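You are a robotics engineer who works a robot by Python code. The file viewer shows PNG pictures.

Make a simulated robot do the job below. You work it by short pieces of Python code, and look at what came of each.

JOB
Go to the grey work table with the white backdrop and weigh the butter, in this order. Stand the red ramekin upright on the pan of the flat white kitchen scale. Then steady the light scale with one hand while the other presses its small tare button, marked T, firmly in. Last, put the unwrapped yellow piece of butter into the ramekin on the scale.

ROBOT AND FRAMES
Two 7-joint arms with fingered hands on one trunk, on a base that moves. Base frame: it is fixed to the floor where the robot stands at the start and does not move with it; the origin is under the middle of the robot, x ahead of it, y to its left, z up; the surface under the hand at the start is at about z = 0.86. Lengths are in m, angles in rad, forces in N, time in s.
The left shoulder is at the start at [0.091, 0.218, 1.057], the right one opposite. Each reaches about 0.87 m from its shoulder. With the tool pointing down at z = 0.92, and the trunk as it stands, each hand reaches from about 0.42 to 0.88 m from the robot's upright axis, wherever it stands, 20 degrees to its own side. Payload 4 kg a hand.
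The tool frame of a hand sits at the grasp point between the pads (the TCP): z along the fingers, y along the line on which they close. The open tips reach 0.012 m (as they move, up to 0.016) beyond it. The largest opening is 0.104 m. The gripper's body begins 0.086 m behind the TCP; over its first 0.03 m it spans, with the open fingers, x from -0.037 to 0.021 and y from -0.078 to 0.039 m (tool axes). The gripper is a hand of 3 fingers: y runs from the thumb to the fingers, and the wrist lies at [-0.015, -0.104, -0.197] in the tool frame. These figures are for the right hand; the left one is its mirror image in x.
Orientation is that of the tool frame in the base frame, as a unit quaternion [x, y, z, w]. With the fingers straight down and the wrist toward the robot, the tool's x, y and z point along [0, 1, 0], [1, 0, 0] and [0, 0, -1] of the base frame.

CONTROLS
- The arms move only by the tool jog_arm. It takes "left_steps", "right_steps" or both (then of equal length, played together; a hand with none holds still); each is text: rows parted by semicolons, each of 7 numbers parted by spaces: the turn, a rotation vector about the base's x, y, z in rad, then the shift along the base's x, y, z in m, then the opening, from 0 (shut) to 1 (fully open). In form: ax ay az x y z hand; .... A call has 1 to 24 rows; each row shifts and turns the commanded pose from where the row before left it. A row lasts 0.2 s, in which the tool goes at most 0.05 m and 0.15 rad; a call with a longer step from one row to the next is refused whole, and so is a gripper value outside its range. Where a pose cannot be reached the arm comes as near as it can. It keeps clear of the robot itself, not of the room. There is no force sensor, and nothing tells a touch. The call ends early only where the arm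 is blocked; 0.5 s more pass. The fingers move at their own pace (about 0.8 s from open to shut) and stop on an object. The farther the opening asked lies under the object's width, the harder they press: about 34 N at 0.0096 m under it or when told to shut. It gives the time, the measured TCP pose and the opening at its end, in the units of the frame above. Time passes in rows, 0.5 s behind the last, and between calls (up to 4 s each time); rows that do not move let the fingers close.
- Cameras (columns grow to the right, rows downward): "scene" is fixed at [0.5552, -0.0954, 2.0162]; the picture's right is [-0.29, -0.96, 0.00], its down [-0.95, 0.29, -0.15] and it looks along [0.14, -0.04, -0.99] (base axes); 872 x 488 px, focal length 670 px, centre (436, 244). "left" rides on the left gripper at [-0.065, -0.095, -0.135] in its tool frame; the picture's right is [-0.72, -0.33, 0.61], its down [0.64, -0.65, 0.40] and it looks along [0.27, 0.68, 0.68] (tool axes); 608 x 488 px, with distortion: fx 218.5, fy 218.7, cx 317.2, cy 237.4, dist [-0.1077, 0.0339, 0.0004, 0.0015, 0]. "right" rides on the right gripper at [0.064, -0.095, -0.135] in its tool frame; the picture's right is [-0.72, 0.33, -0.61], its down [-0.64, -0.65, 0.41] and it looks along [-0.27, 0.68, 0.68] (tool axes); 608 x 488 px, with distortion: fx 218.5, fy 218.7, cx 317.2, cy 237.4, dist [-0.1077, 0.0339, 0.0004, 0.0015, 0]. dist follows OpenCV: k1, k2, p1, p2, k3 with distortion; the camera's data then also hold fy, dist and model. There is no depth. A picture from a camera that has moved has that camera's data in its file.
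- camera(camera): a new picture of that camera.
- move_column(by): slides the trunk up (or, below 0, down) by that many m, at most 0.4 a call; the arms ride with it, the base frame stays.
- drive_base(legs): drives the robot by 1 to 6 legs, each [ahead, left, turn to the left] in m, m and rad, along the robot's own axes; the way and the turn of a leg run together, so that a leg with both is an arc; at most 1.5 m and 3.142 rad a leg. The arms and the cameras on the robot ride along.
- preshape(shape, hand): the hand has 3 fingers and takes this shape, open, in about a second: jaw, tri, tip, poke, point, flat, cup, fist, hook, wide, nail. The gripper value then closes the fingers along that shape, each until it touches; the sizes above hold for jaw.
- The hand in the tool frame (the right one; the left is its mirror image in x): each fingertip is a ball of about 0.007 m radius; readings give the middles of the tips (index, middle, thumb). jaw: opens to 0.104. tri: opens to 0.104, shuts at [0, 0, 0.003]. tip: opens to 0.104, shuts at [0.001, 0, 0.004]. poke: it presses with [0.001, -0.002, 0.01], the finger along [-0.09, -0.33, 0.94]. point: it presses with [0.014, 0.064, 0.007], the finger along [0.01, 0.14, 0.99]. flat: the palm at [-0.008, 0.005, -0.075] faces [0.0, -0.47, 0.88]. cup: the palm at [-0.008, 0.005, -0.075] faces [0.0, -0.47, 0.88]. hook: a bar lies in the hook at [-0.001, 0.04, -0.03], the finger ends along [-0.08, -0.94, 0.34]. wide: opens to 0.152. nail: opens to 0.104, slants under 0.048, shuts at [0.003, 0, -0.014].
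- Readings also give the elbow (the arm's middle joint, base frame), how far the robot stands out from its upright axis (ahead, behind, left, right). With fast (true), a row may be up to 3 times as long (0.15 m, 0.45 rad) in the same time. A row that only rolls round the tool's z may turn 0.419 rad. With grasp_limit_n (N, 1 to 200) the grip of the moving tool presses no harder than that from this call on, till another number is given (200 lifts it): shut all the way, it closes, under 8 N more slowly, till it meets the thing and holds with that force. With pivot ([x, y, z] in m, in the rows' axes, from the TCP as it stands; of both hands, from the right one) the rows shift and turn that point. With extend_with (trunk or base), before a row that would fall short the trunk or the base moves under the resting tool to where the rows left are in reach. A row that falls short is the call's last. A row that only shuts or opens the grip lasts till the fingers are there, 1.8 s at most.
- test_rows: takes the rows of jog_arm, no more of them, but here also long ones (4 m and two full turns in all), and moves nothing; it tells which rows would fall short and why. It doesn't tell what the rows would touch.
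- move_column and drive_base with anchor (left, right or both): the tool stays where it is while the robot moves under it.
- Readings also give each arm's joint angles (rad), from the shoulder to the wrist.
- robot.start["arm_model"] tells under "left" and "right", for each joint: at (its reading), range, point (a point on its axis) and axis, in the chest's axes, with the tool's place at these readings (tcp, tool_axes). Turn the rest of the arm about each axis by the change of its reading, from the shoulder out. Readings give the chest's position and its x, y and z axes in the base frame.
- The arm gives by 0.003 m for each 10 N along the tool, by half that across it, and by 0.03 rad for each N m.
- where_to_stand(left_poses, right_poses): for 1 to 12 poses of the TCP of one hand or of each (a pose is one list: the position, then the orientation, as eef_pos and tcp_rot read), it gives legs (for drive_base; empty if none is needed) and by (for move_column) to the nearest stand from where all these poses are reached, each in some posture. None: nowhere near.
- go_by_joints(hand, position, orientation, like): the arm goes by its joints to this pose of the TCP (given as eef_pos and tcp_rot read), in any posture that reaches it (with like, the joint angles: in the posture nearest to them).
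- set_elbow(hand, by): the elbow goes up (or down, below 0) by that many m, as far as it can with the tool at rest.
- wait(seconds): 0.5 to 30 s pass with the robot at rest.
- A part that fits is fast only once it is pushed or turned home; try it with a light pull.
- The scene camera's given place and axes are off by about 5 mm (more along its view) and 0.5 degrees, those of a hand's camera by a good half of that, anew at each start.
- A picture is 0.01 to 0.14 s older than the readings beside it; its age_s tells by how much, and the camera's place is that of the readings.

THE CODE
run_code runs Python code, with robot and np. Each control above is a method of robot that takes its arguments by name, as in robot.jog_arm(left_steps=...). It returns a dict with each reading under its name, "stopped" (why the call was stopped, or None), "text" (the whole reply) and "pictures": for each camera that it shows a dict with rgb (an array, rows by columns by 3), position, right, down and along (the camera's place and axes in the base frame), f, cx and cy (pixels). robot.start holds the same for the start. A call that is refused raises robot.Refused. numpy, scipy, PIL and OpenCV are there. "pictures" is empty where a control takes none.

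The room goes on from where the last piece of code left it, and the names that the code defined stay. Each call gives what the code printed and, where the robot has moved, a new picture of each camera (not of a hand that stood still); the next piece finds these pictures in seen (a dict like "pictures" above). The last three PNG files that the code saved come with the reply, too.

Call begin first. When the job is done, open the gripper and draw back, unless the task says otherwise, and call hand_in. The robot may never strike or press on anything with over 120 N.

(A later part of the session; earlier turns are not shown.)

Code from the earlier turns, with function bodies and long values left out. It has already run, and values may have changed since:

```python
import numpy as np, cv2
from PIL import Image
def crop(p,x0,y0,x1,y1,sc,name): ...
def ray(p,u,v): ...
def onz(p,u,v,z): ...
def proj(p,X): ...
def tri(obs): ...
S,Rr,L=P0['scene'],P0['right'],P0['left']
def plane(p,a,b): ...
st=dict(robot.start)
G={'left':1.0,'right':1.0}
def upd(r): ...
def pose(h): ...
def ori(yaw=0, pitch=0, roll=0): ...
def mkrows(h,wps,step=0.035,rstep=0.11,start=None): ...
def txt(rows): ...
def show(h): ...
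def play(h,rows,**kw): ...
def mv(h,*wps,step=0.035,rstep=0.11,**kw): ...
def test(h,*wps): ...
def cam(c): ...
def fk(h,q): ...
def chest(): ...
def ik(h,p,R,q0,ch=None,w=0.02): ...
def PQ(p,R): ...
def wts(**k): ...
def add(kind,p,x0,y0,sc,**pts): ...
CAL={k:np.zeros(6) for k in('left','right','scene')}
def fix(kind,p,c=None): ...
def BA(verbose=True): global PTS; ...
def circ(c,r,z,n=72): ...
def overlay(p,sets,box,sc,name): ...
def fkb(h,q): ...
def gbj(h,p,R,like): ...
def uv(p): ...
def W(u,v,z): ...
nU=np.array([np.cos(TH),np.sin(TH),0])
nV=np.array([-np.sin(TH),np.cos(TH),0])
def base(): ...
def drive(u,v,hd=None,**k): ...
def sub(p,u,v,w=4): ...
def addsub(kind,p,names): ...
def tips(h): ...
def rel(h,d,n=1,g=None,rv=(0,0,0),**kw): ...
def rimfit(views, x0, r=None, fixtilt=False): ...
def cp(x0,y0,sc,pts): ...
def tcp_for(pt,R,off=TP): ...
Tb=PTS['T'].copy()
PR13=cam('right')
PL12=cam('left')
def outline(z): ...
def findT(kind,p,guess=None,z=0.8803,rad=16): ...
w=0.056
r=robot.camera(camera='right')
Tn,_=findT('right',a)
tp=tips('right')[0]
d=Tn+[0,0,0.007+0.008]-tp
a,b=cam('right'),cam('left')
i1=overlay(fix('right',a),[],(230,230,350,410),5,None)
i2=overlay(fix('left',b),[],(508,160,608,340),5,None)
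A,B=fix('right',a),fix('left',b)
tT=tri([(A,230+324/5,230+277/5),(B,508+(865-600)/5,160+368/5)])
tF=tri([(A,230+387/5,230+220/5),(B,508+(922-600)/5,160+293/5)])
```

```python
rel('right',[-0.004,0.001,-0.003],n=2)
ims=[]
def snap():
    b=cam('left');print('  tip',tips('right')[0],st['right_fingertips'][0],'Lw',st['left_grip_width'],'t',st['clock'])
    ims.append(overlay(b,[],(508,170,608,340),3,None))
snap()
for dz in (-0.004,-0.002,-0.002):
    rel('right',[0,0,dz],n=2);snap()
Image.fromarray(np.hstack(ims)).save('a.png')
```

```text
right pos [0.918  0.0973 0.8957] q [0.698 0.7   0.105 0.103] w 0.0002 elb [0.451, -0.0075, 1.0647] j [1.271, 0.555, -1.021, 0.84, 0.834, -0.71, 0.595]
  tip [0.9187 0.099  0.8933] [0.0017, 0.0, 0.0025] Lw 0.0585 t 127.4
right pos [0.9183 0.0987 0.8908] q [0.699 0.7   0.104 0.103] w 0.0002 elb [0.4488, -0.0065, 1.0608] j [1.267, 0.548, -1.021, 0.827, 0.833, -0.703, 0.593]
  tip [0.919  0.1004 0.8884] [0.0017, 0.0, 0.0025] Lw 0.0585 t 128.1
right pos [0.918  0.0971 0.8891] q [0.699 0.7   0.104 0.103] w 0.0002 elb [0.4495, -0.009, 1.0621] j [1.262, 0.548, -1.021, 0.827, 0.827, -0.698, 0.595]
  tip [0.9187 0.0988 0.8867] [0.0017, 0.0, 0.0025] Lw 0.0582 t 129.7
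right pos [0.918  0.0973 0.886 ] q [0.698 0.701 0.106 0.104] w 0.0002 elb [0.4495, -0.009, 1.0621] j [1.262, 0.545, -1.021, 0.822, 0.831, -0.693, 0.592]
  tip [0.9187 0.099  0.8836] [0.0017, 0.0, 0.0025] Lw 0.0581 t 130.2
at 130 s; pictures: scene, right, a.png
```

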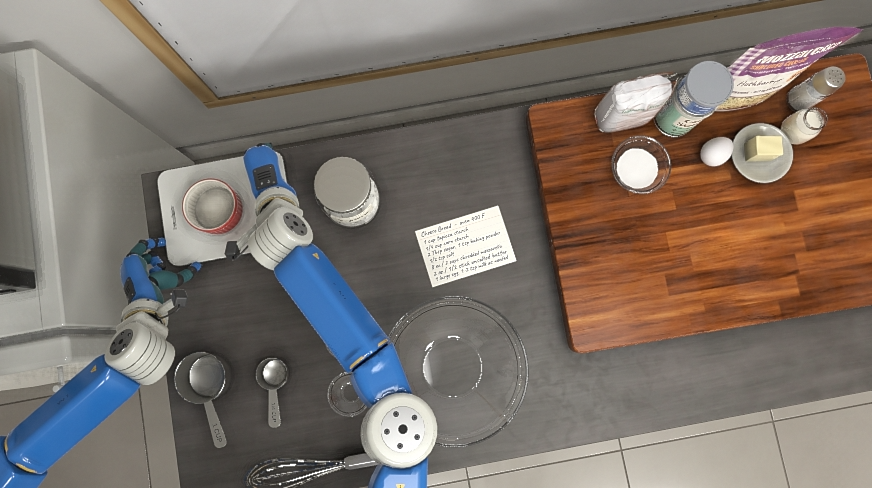

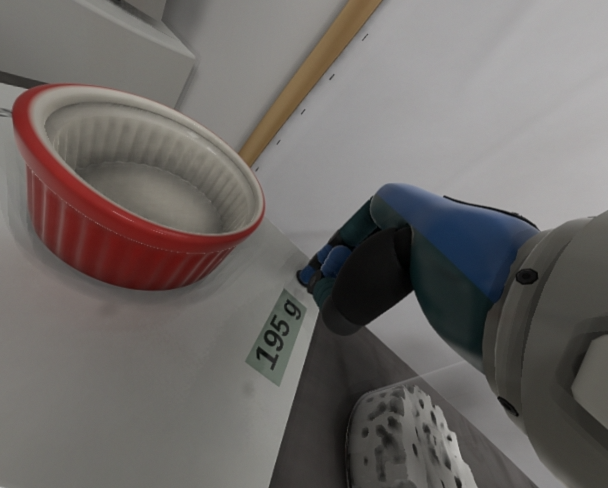

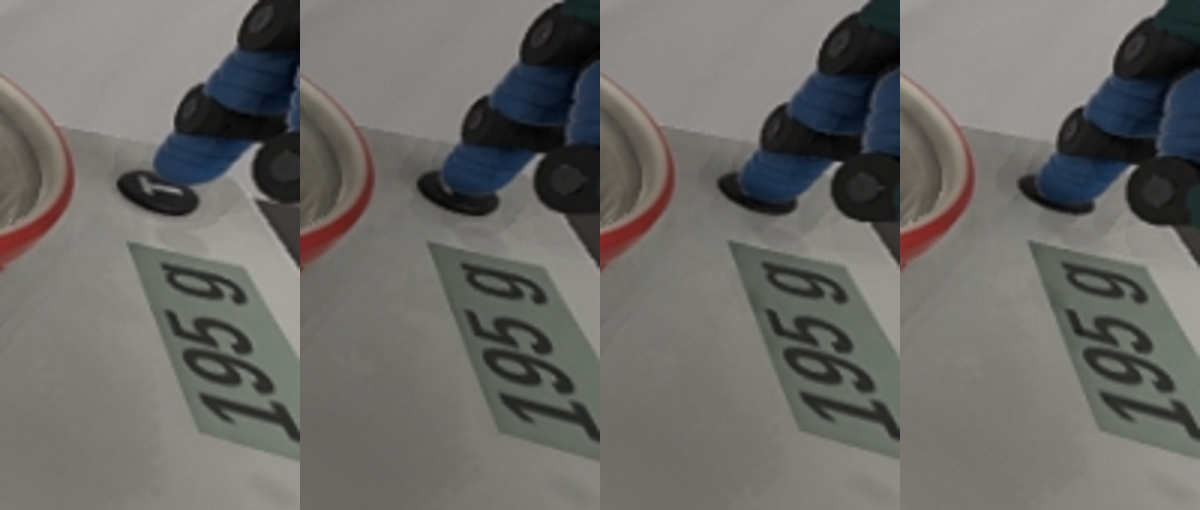

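```python
ims=[]
for dz in (-0.002,-0.002):
    rel('right',[0,0,dz],n=2);snap()
Image.fromarray(np.hstack(ims)).save('a.png')
```

```text
right pos [0.9179 0.0972 0.8855] q [0.698 0.7   0.108 0.105] w 0.0002 elb [0.449, -0.0075, 1.0615] j [1.258, 0.546, -1.019, 0.824, 0.826, -0.689, 0.595]
  tip [0.9186 0.0989 0.8831] [0.0017, 0.0, 0.0025] Lw 0.058 t 131.1
right pos [0.9176 0.0973 0.8859] q [0.697 0.7   0.109 0.105] w 0.0002 elb [0.449, -0.0075, 1.0615] j [1.257, 0.543, -1.019, 0.819, 0.827, -0.684, 0.592]
  tip [0.9195 0.0993 0.8834] [0.002, 0.0011, 0.003] Lw 0.058 t 132.2
at 132 s; pictures: scene, a.png
```

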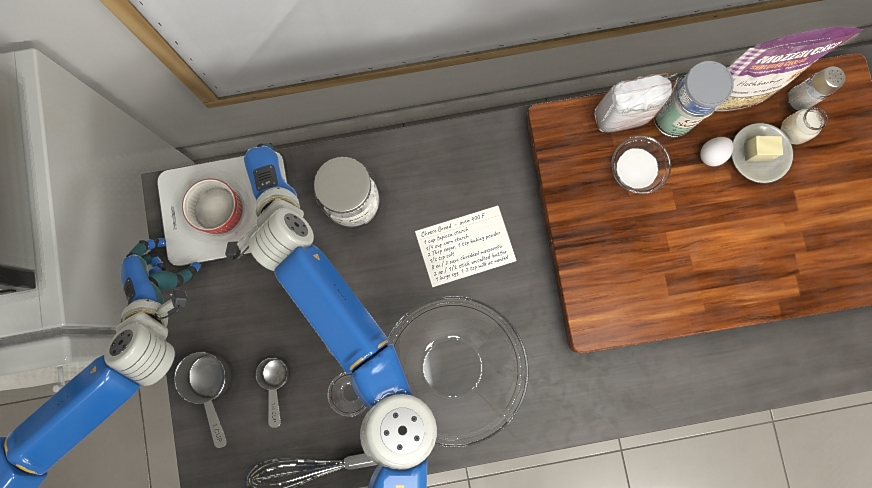

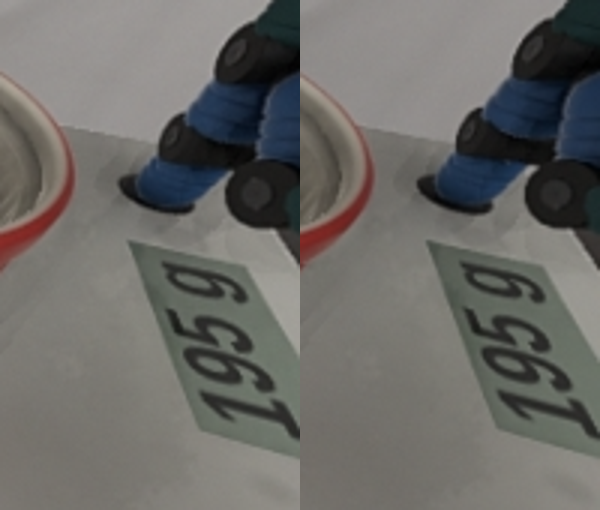

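```python
ims=[]
for dz in (-0.003,-0.003):
    rel('right',[0,0,dz],n=2);snap()
Image.fromarray(np.hstack(ims)).save('a.png')
crop(cam('right'),230,230,350,410,5,'b.png')
```

```text
right pos [0.9179 0.0972 0.8855] q [0.697 0.701 0.11  0.107] w 0.0002 elb [0.4466, -0.0061, 1.0581] j [1.255, 0.543, -1.018, 0.819, 0.82, -0.681, 0.593]
  tip [0.9188 0.0995 0.883 ] [0.0023, 0.0001, 0.0027] Lw 0.0569 t 133.1
right pos [0.9187 0.0967 0.8871] q [0.697 0.7   0.111 0.108] w 0.0002 elb [0.4466, -0.0061, 1.0581] j [1.255, 0.541, -1.019, 0.819, 0.817, -0.677, 0.595]
  tip [0.9203 0.0982 0.8847] [0.0015, 0.0008, 0.0028] Lw 0.0564 t 134.0
at 134 s; pictures: scene, a.png, b.png
```

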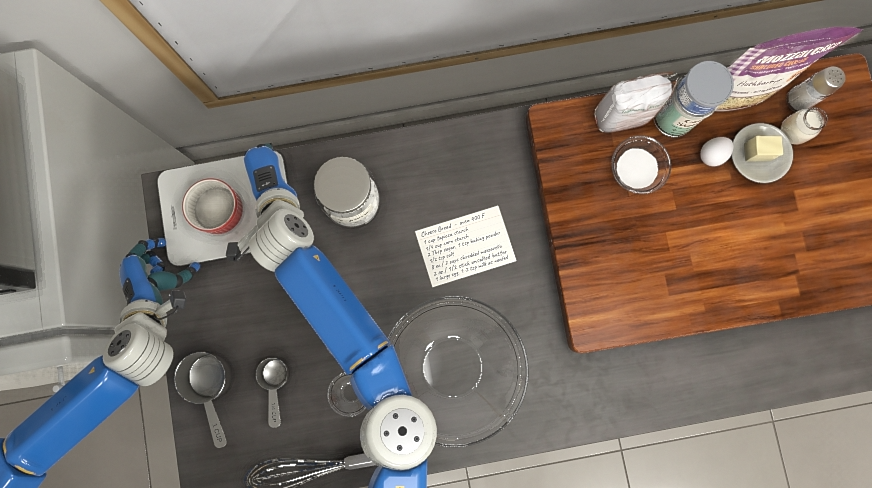

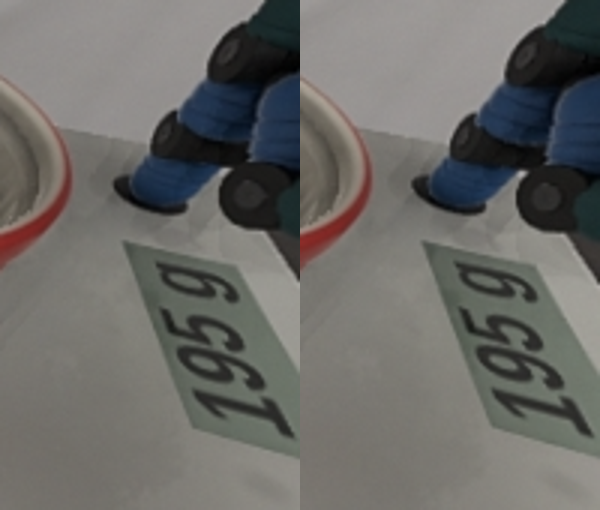

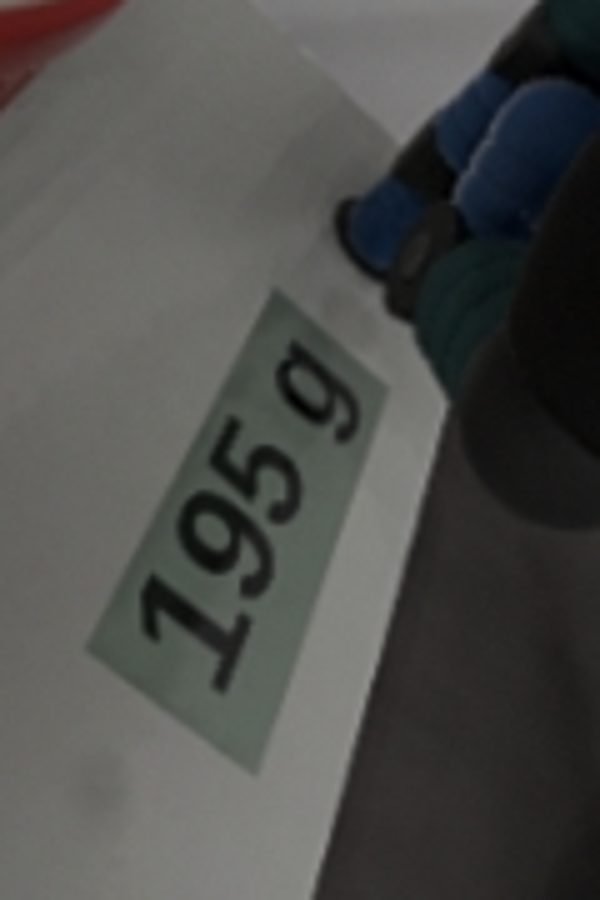

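```python
show('left');print(st['left_fingertips'],[uv(t) for t in tips('left')[[0,2]]],st['chest axes'])
b0=cam('left')
w=0.052
rel('left',[0,0,0],g=w/0.104,grasp_limit_n=6);rel('left',[0,0,0],g=w/0.104)
print(st['left_fingertips'],[uv(t) for t in tips('left')[[0,2]]])
b1=cam('left')
Image.fromarray(np.hstack([overlay(b,[],(260,190,400,370),4.5,None) for b in (b0,b1)])).save('a.png')
crop(cam('scene'),110,140,310,310,5,'b.png')
```

```text
left pos [0.8198 0.2894 0.8802] q [ 0.413  0.857 -0.136  0.278] w 0.0564 elb [0.498, 0.5991, 1.024] j [1.131, 0.572, -1.051, 1.463, 0.438, -1.286, 2.126]
[[-0.0004, 0.0336, 0.0044], [0.0093, -0.0036, -0.0538], [0.0008, -0.0379, 0.0034]] [array([0.809 , 0.3992, 0.8768]), array([0.7571, 0.3499, 0.8771])] [[0.9945, -0.1047, 0.0001], [0.1047, 0.9945, -0.0008], [0.0, 0.0008, 1.0]]
left pos [0.8197 0.2894 0.8802] q [ 0.413  0.857 -0.136  0.278] w 0.0535 elb [0.498, 0.5991, 1.024] j [1.131, 0.572, -1.051, 1.464, 0.438, -1.286, 2.126]
left pos [0.8199 0.2893 0.8802] q [ 0.412  0.857 -0.137  0.278] w 0.0536 elb [0.498, 0.5991, 1.024] j [1.131, 0.571, -1.051, 1.463, 0.438, -1.285, 2.126]
[[-0.0003, 0.0336, 0.0041], [0.009, -0.0028, -0.0573], [0.0016, -0.0359, 0.003]] [array([0.8089, 0.3993, 0.8769]), array([0.7581, 0.3519, 0.877 ])]
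at 135 s; pictures: scene, left, a.png, b.png
```

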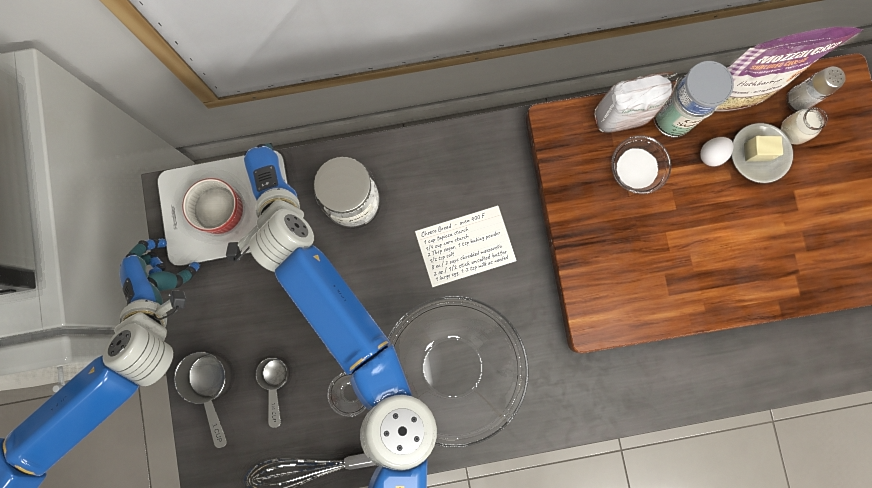

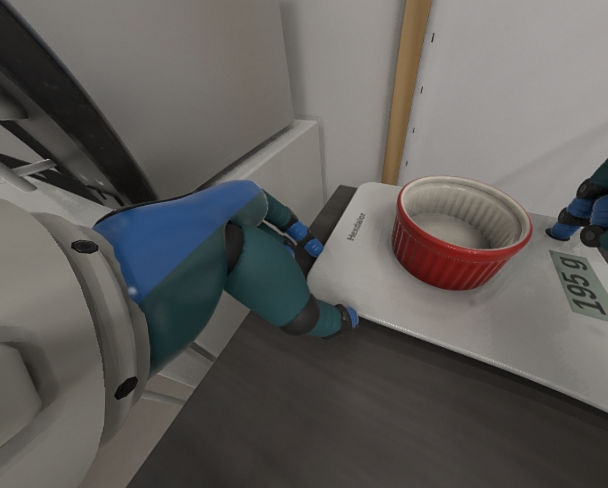

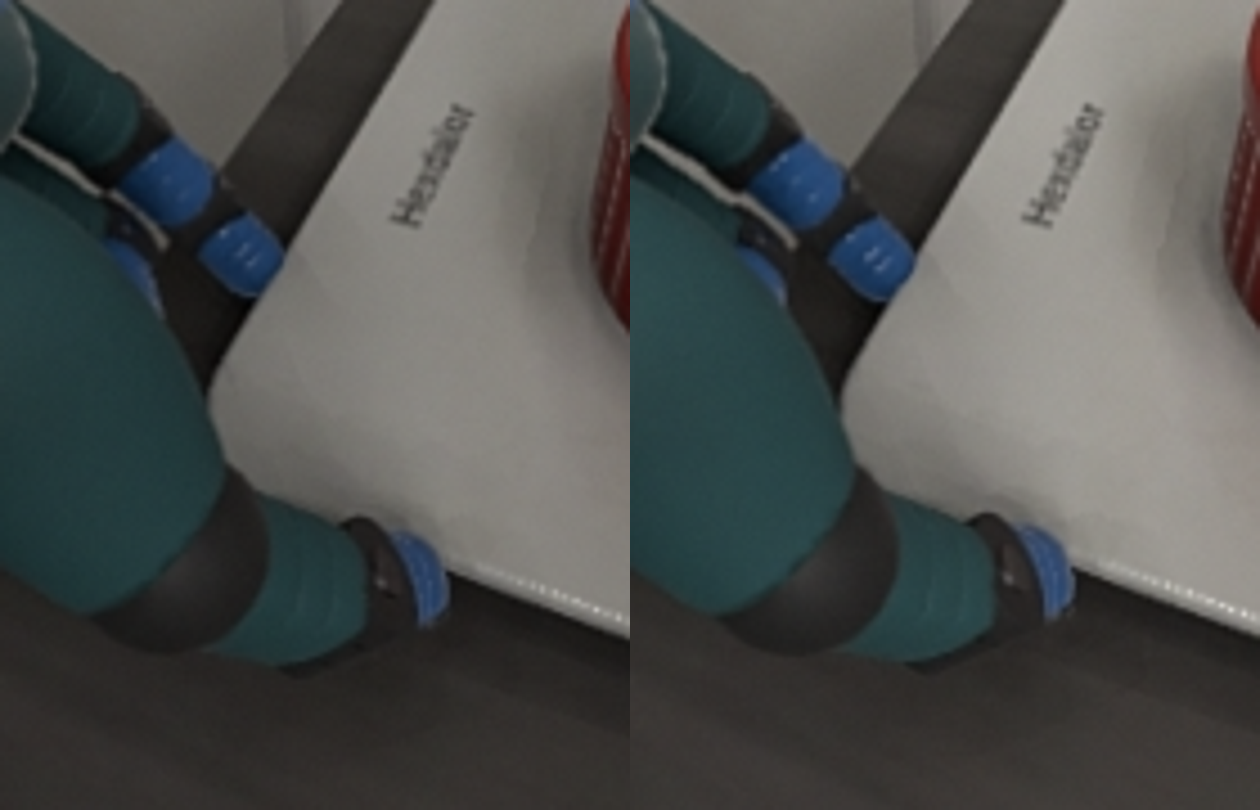

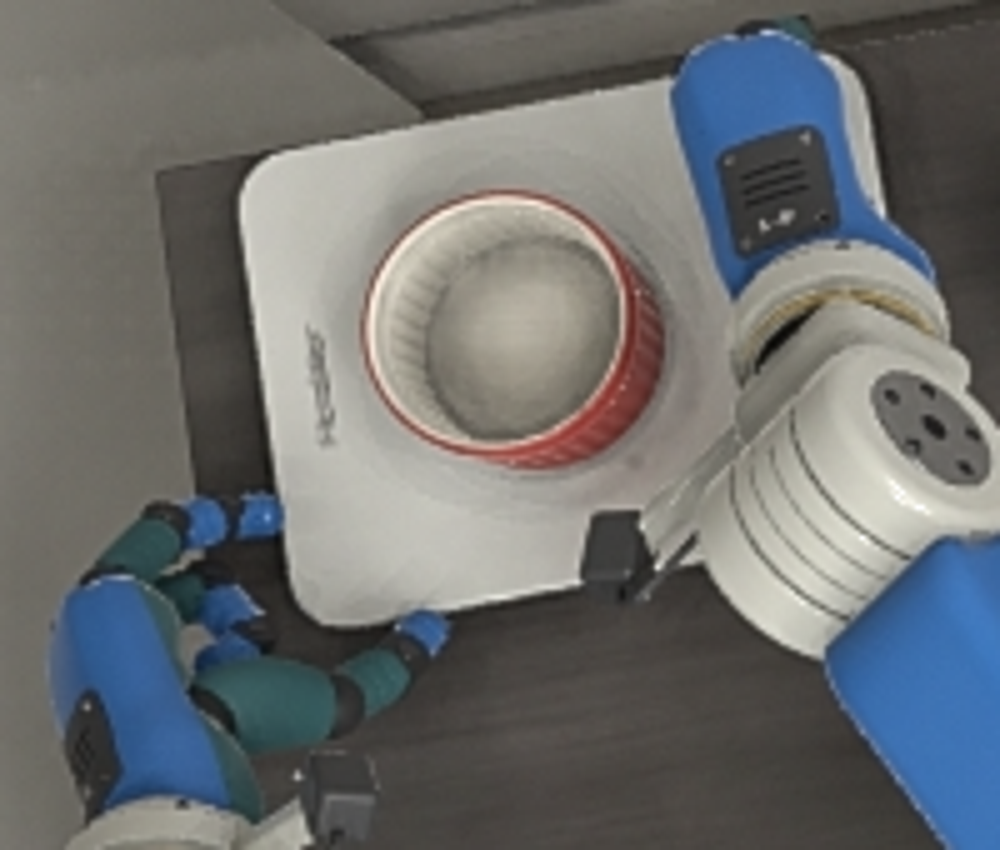

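```python
ims=[]
snap()
rel('right',[0,0,0.012],n=3);snap()
rel('right',[0,0,0.012],n=3);snap()
upd(robot.wait(seconds=1.5));snap()
Image.fromarray(np.hstack(ims)).save('a.png')
```

```text
tip [0.9203 0.098  0.8846] [0.0015, 0.0008, 0.0028] Lw 0.0536 t 135.3
right pos [0.9187 0.0969 0.8888] q [0.697 0.701 0.105 0.105] w 0.0002 elb [0.4499, -0.0068, 1.0615] j [1.26, 0.545, -1.014, 0.82, 0.829, -0.698, 0.583]
  tip [0.9189 0.0996 0.885 ] [0.0027, -0.0009, 0.0037] Lw 0.0534 t 136.3
right pos [0.9188 0.0962 0.9003] q [0.697 0.701 0.105 0.105] w 0.0002 elb [0.4504, -0.0088, 1.0678] j [1.272, 0.555, -1.007, 0.838, 0.836, -0.721, 0.579]
  tip [0.9198 0.0988 0.8982] [0.0026, 0.0004, 0.0023] Lw 0.0533 t 137.6
  tip [0.9198 0.0989 0.8982] [0.0026, 0.0004, 0.0023] Lw 0.0532 t 139.1
at 139 s; pictures: scene, right, a.png
```

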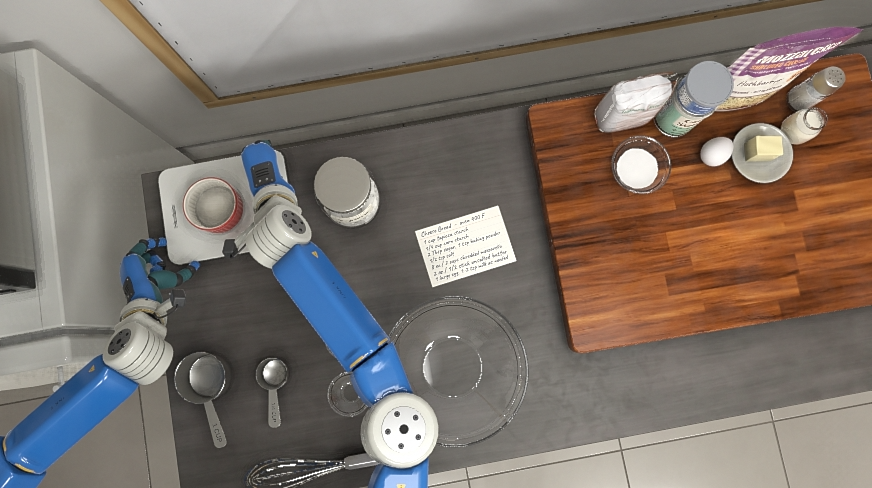

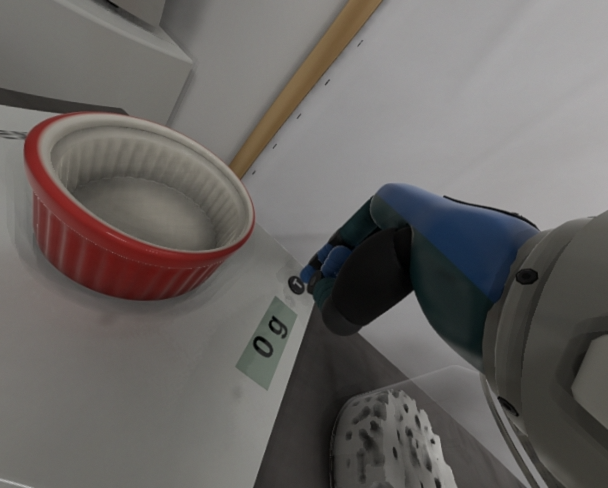

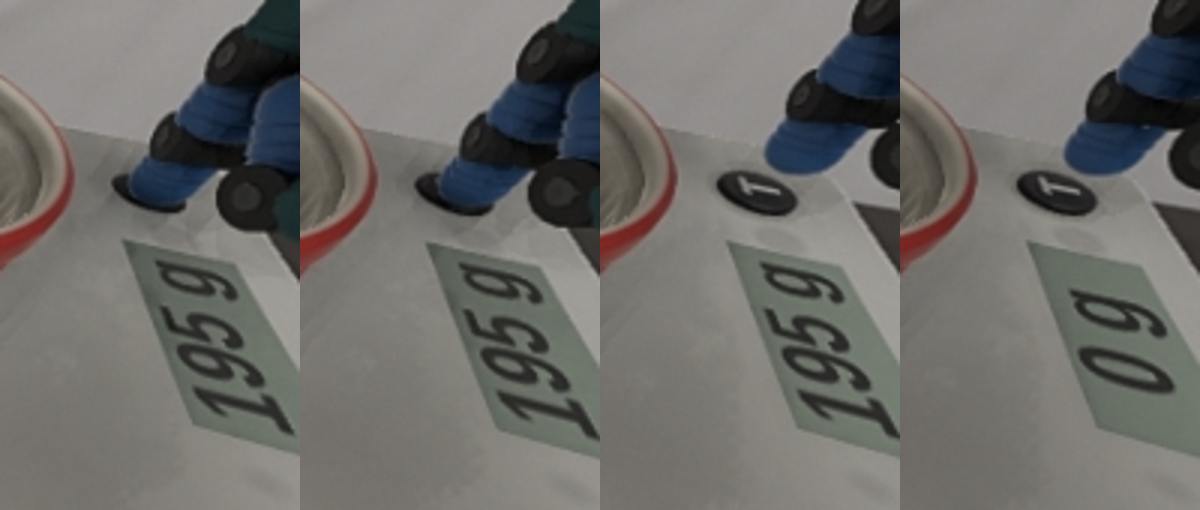

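```python
rel('right',[-0.01,0,0.06],n=4)
rel('left',[0,0,0],g=0.8);rel('left',[0,0,0],g=0.8)
print(st['left_fingertips'])
rel('left',-0.012*nU+0.012*nV+[0,0,0.03],n=4)
r=mv('left',(W(0.72,0.43,0.97),None),(W(0.66,0.48,1.02),ori(0,10,-15)),step=0.02)
r=mv('right',(W(0.82,0.20,1.07),None),step=0.025)
upd(robot.wait(seconds=1))
PR14=cam('right');crop(PR14,100,150,360,420,3.5,'a.png')
```

```text
right pos [0.9067 0.0965 0.9618] q [0.697 0.701 0.105 0.105] w 0.0002 elb [0.4435, -0.0259, 1.092] j [1.319, 0.632, -0.967, 0.963, 0.86, -0.846, 0.585]
left pos [0.8216 0.2873 0.8784] q [ 0.413  0.857 -0.137  0.277] w 0.0818 elb [0.4978, 0.6052, 1.0241] j [1.133, 0.572, -1.051, 1.466, 0.436, -1.286, 2.126]
left pos [0.8215 0.2874 0.8784] q [ 0.413  0.857 -0.137  0.277] w 0.0813 elb [0.4978, 0.6052, 1.0241] j [1.131, 0.572, -1.051, 1.466, 0.436, -1.286, 2.126]
[[0.0005, 0.0488, 0.0042], [0.0095, -0.0029, -0.0482], [-0.0004, -0.0492, 0.0029]]
left pos [0.8111 0.2996 0.9086] q [ 0.413  0.857 -0.137  0.277] w 0.0813 elb [0.4999, 0.6209, 1.0385] j [1.157, 0.644, -1.031, 1.567, 0.494, -1.346, 2.122]
left pos [0.7083 0.4062 1.02  ] q [ 0.691  0.706 -0.031  0.154] w 0.0813 elb [0.4382, 0.7533, 1.1299] j [1.211, 1.178, -0.906, 2.051, 0.951, -1.274, 1.398]
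right pos [0.8357 0.1096 1.0698] q [0.698 0.701 0.103 0.104] w 0.0002 elb [0.4184, -0.0785, 1.1413] j [1.388, 0.846, -0.92, 1.377, 0.911, -1.129, 0.735]
at 150 s; pictures: scene, right, left, a.png
```

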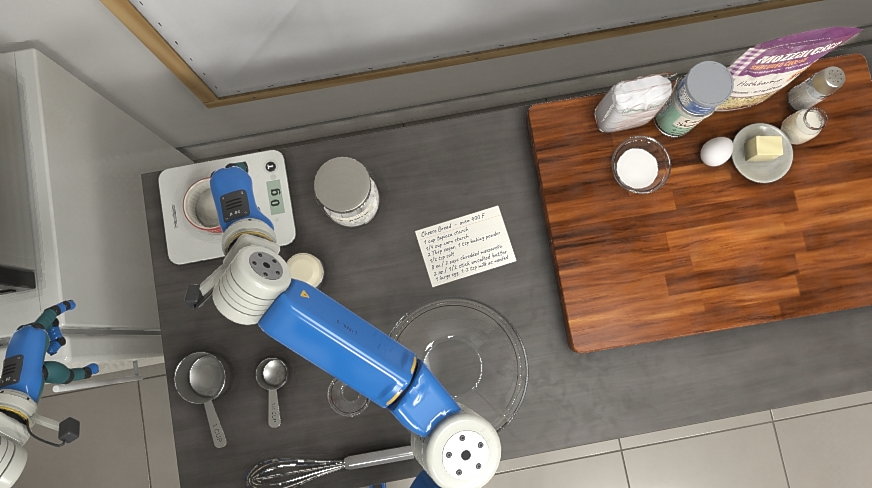

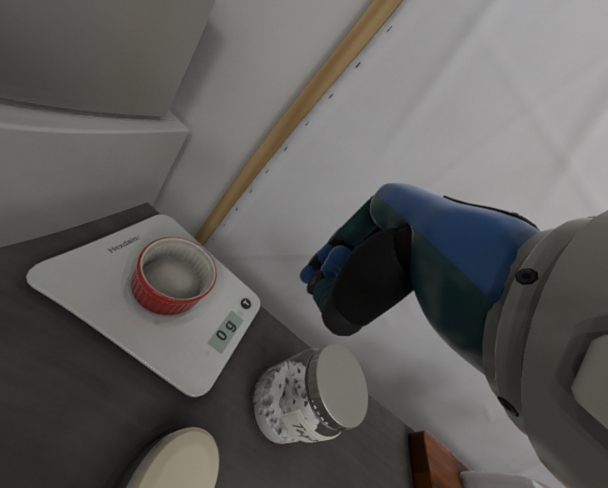

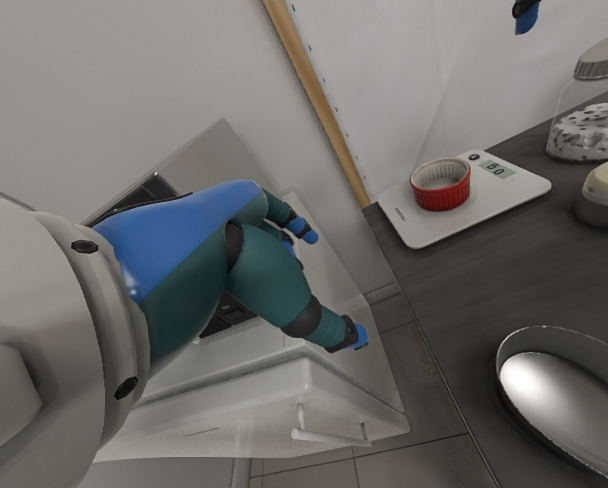

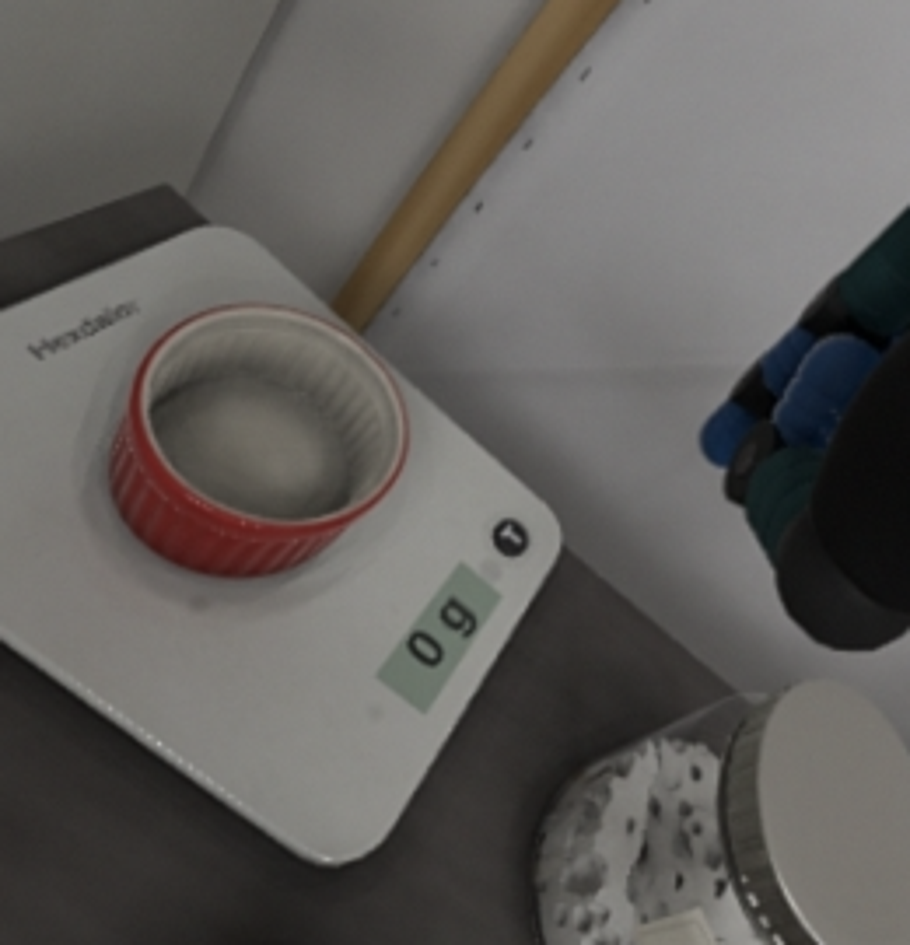

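```python
r=mv('right',(W(0.66,0.12,1.15),ori(-6.3,10)),step=0.03)
r=mv('left',(W(0.62,0.52,1.15),ori(-6.3,10)),step=0.03)
upd(robot.preshape(shape='jaw',hand='right'));G['right']=1.0
drive(0.012,0.335)
drive(0.012,-0.41)
show('right');show('left')
```

```text
right pos [0.669  0.0449 1.1501] q [0.741 0.666 0.057 0.065] w 0.0002 elb [0.3279, -0.1608, 1.1909] j [1.382, 1.257, -0.742, 1.874, 1.203, -1.506, 0.888]
left pos [0.6736 0.4489 1.1513] q [0.743 0.664 0.057 0.064] w 0.0813 elb [0.4256, 0.7551, 1.2043] j [1.47, 1.262, -0.808, 2.005, 1.237, -1.545, 1.038]
base u,v,hd [ 0.0065  0.332  -5.8442] clock 155.9
base u,v,hd [ 0.0112 -0.3981 -6.6463] clock 160.1
right pos [ 0.547  -0.6797  1.1503] q [0.744 0.662 0.056 0.067] w 0.0981 elb [0.2028, -0.8873, 1.1874] j [1.384, 1.257, -0.742, 1.874, 1.203, -1.504, 0.887]
left pos [ 0.5551 -0.2773  1.149 ] q [0.745 0.662 0.056 0.066] w 0.0813 elb [0.3086, 0.0288, 1.2074] j [1.468, 1.26, -0.81, 2.005, 1.234, -1.545, 1.04]
at 160 s; pictures: scene, right, left
```

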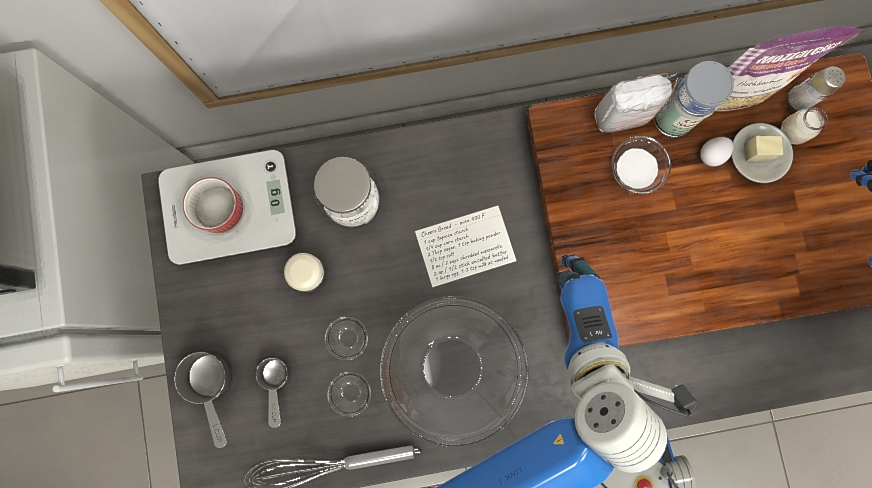

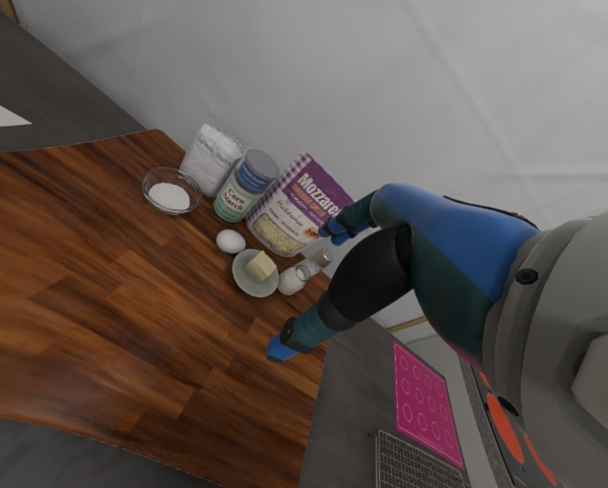

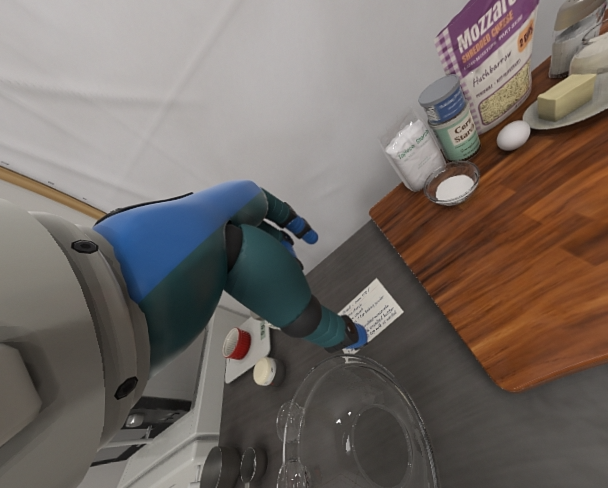

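```python
PR15=seen['right'];PL13=seen['left']
r=mv('right',(W(0.68,-0.64,1.03),ori(-12,5)),step=0.025)
PR16=cam('right')
crop(PR16,170,150,350,330,6,'a.png')
crop(PL13,510,50,608,150,9,'b.png')
crop(S,725,115,805,190,12,'c.png')
```

```text
right pos [ 0.6058 -0.7127  1.0287] q [0.775 0.631 0.027 0.034] w 0.0981 elb [0.2255, -0.879, 1.1321] j [1.223, 1.141, -0.848, 1.705, 1.042, -1.368, 0.892]
at 162 s; pictures: scene, right, left, a.png, b.png, c.png
```

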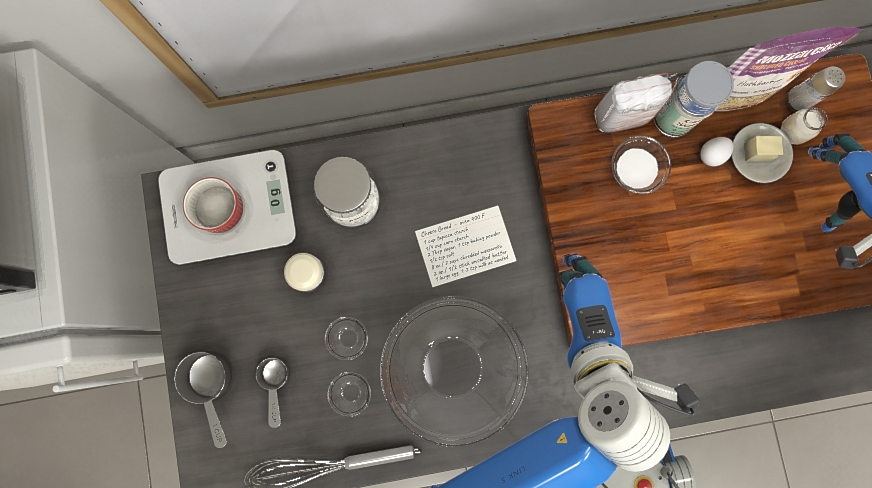

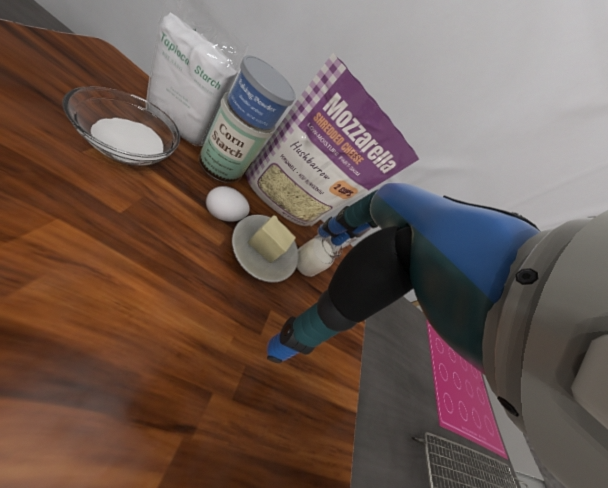

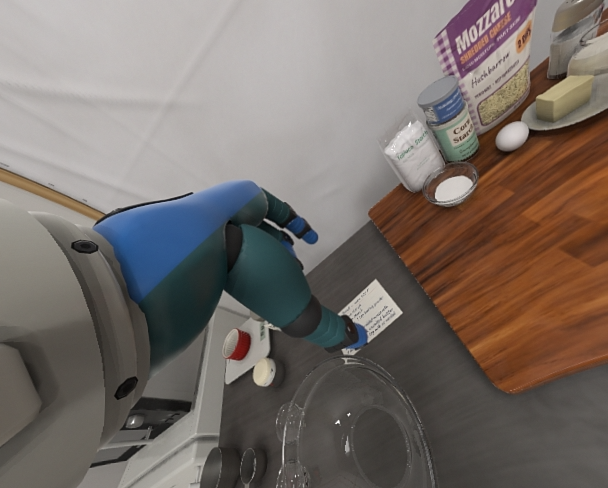

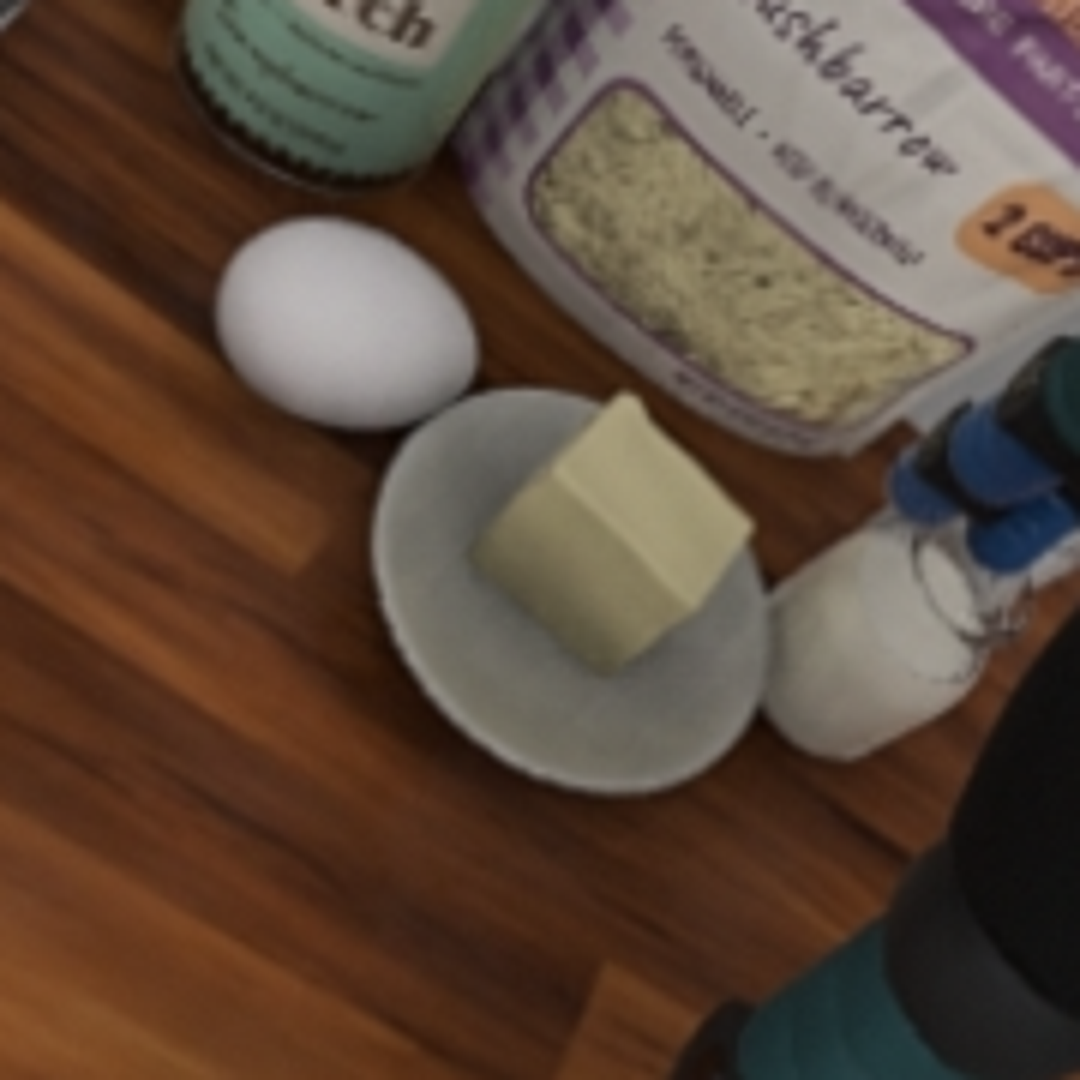

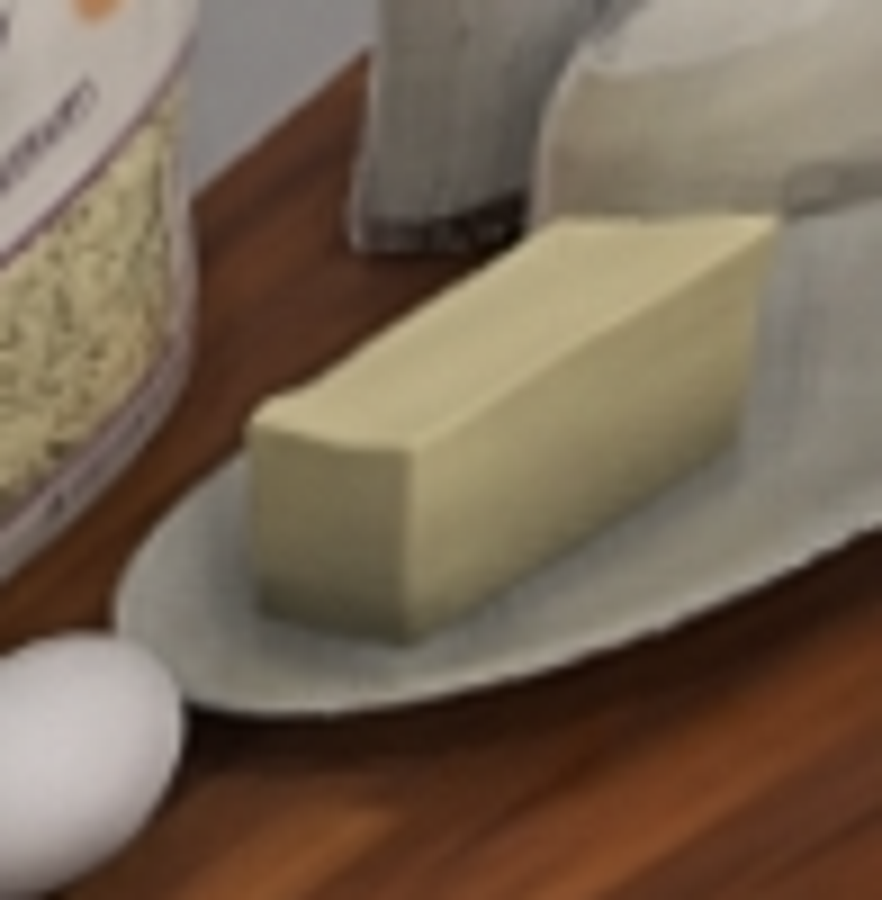

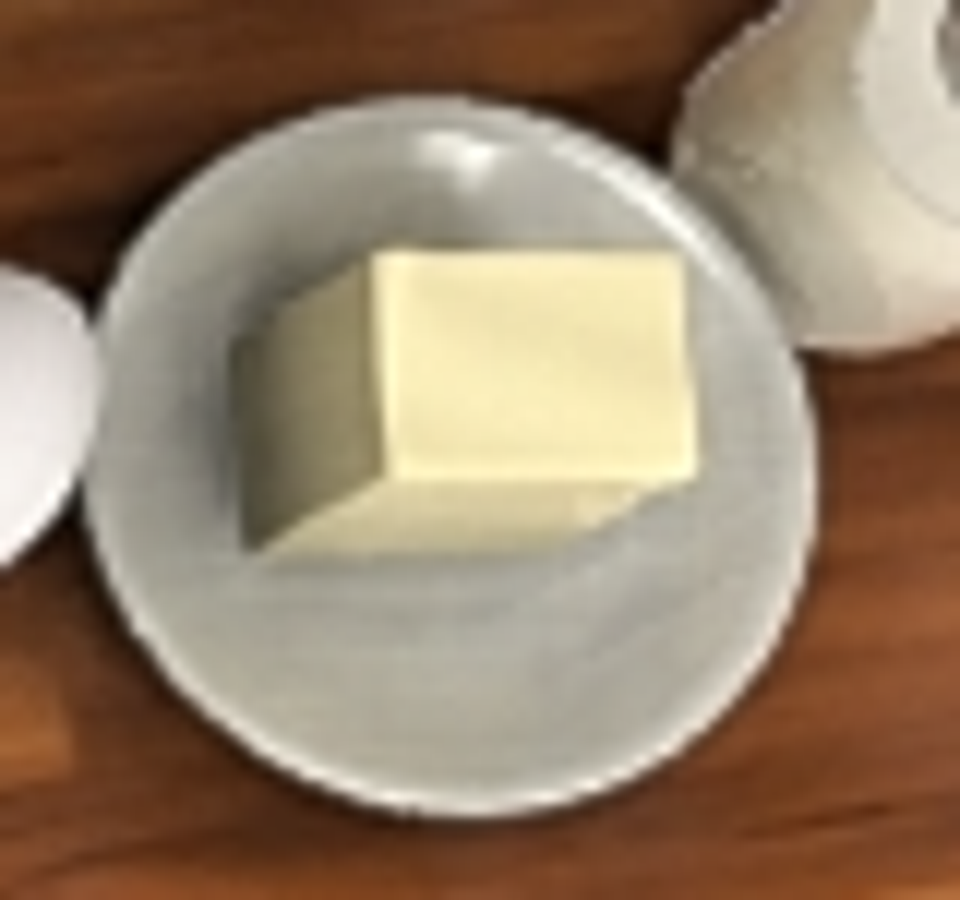

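```python
add('right',PR16,170,150,6,bFL=(627,393),bFR=(755,524),bNR=(694,612),bNL=(551,472),gNL=(473,560),gNR=(608,675))
add('left',PL13,510,50,9,bFL=(249,422),bFR=(556,218),bNR=(780,216),bNL=(413,448),gNL=(408,643),gNR=(741,445))
add('scene',S,725,115,12,bFL=(371,251),bFR=(682,254),bNR=(699,477),bNL=(388,479),gNL=(249,553),gNR=(560,552))
addsub('left',PL13,['P2','P3'])
BA(False);print(CAL)
for n in ('bFL','bFR','bNR','bNL','gNL','gNR','P2','T'): print(n,PTS[n],uv(PTS[n]))
BC=np.mean([PTS[n] for n in('bFL','bFR','bNR','bNL')],0);e=(PTS['bFL']+PTS['bNL']-PTS['bFR']-PTS['bNR'])/2;d=(PTS['bFL']+PTS['bFR']-PTS['bNL']-PTS['bNR'])/2
print(BC,np.linalg.norm(e),np.linalg.norm(d),np.degrees(np.arctan2(-e[0],e[1])))
A,B,Sf=fix('right',PR16),fix('left',PL13),fix('scene',S)
print('bag TL',tri([(A,335,54),(Sf,757,45)]),'bag TR',tri([(A,419,158),(Sf,863,28)]))
print('can',tri([(A,268,78),(Sf,710,82),(B,439,88)]))
print('egg',tri([(A,228,204),(Sf,717,151.5),(B,513,135)]))
print('bottle',tri([(fix('right',PR15),302,272),(Sf,815,119)]),'salt',tri([(fix('right',PR15),325,256),(Sf,834,77)]))
print('bag foot',onz(A,280,215,0.895),onz(A,305,226,0.895))
```

```text
P2 (np.float64(376.7), np.float64(278.0)) [376.6 277.9]
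P3 (np.float64(404.3), np.float64(312.1)) [403.9 311.9]
{'left': array([-0.0083, -0.0076,  0.0029, -0.0012,  0.0014,  0.0029]), 'right': array([-0.0032, -0.0087, -0.0016,  0.001 ,  0.001 , -0.0014]), 'scene': array([-0.0046, -0.0061, -0.009 ,  0.0027, -0.0002,  0.005 ])}
bFL [ 0.7238 -0.6886  0.9491] [ 0.795  -0.605   0.9491]
bFR [ 0.7119 -0.7288  0.948 ] [ 0.7876 -0.6463  0.948 ]
bNR [ 0.6822 -0.7208  0.9466] [ 0.7571 -0.6416  0.9466]
bNL [ 0.6933 -0.6798  0.9485] [ 0.7637 -0.5996  0.9485]
gNL [ 0.6947 -0.6811  0.9058] [ 0.7652 -0.6008  0.9058]
gNR [ 0.6822 -0.7209  0.9079] [ 0.7572 -0.6416  0.9079]
P2 [ 0.7482 -0.2632  0.8608] [ 0.7726 -0.1795  0.8608]
T [0.9213 0.1008 0.8805] [0.9047 0.2013 0.8805]
[ 0.7028 -0.7045  0.9481] 0.04223828599769012 0.03131537126287612 -15.822631830400283
bag TL (array([ 0.8189, -0.6356,  1.1215]), [0.0034, 0.0034]) bag TR (array([ 0.803 , -0.7963,  1.1138]), [0.0, 0.0])
can (array([ 0.8017, -0.5914,  1.0561]), [0.0031, 0.0026, 0.0029])
egg (array([ 0.7212, -0.6309,  0.9233]), [0.0003, 0.0003, 0.0002])
bottle (array([ 0.7206, -0.7783,  0.966 ]), [0.0013, 0.0013]) salt (array([ 0.772 , -0.8105,  0.9948]), [0.0033, 0.0033])
bag foot [ 0.7878 -0.7134  0.895 ] [ 0.8    -0.7667  0.895 ]
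at 162 s; pictures: none, as the robot has not moved
```

```python
RB=ori(-15.8,0)
gb=BC+RB.apply([0.001,0,0])
rel('right',[0,0,0],g=0.55,grasp_limit_n=5)
test('right',([gb[0],gb[1],1.0],RB),([gb[0],gb[1],0.94],RB))
r=mv('right',([gb[0]-0.02,gb[1],1.01],RB),([gb[0],gb[1],0.975],RB),step=0.015)
print(st['right_fingertips'],tips('right'))
PR17=cam('right')
Bp=np.array([PTS[n] for n in ('bFL','bFR','bNR','bNL','gNL','gNR')])
overlay(fix('right',PR17),[(Bp,(255,0,0)),(tips('right'),(255,255,0))],(200,190,380,370),6,'a.png');None
```

```text
right pos [ 0.6049 -0.7116  1.0293] q [0.775 0.631 0.027 0.034] w 0.0579 elb [0.2255, -0.879, 1.1321] j [1.222, 1.141, -0.848, 1.709, 1.04, -1.368, 0.895]
every row is in reach
right fingertips at the last pose, as now bent (base frame): [[0.74, -0.71, 0.938], [0.735, -0.726, 0.937], [0.668, -0.695, 0.938]]
right pos [ 0.7029 -0.7056  0.9759] q [ 0.798  0.603  0.002 -0.003] w 0.0581 elb [0.2986, -0.8018, 1.1205] j [1.316, 0.813, -0.941, 1.152, 0.981, -1.278, 0.752]
[[0.006, 0.0365, 0.0045], [-0.0096, 0.0353, 0.0042], [0.0, -0.0365, 0.0032]] [[ 0.7396 -0.7098  0.9714]
 [ 0.7342 -0.7244  0.9716]
 [ 0.6678 -0.6956  0.9728]]
at 166 s; pictures: scene, right, a.png
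```

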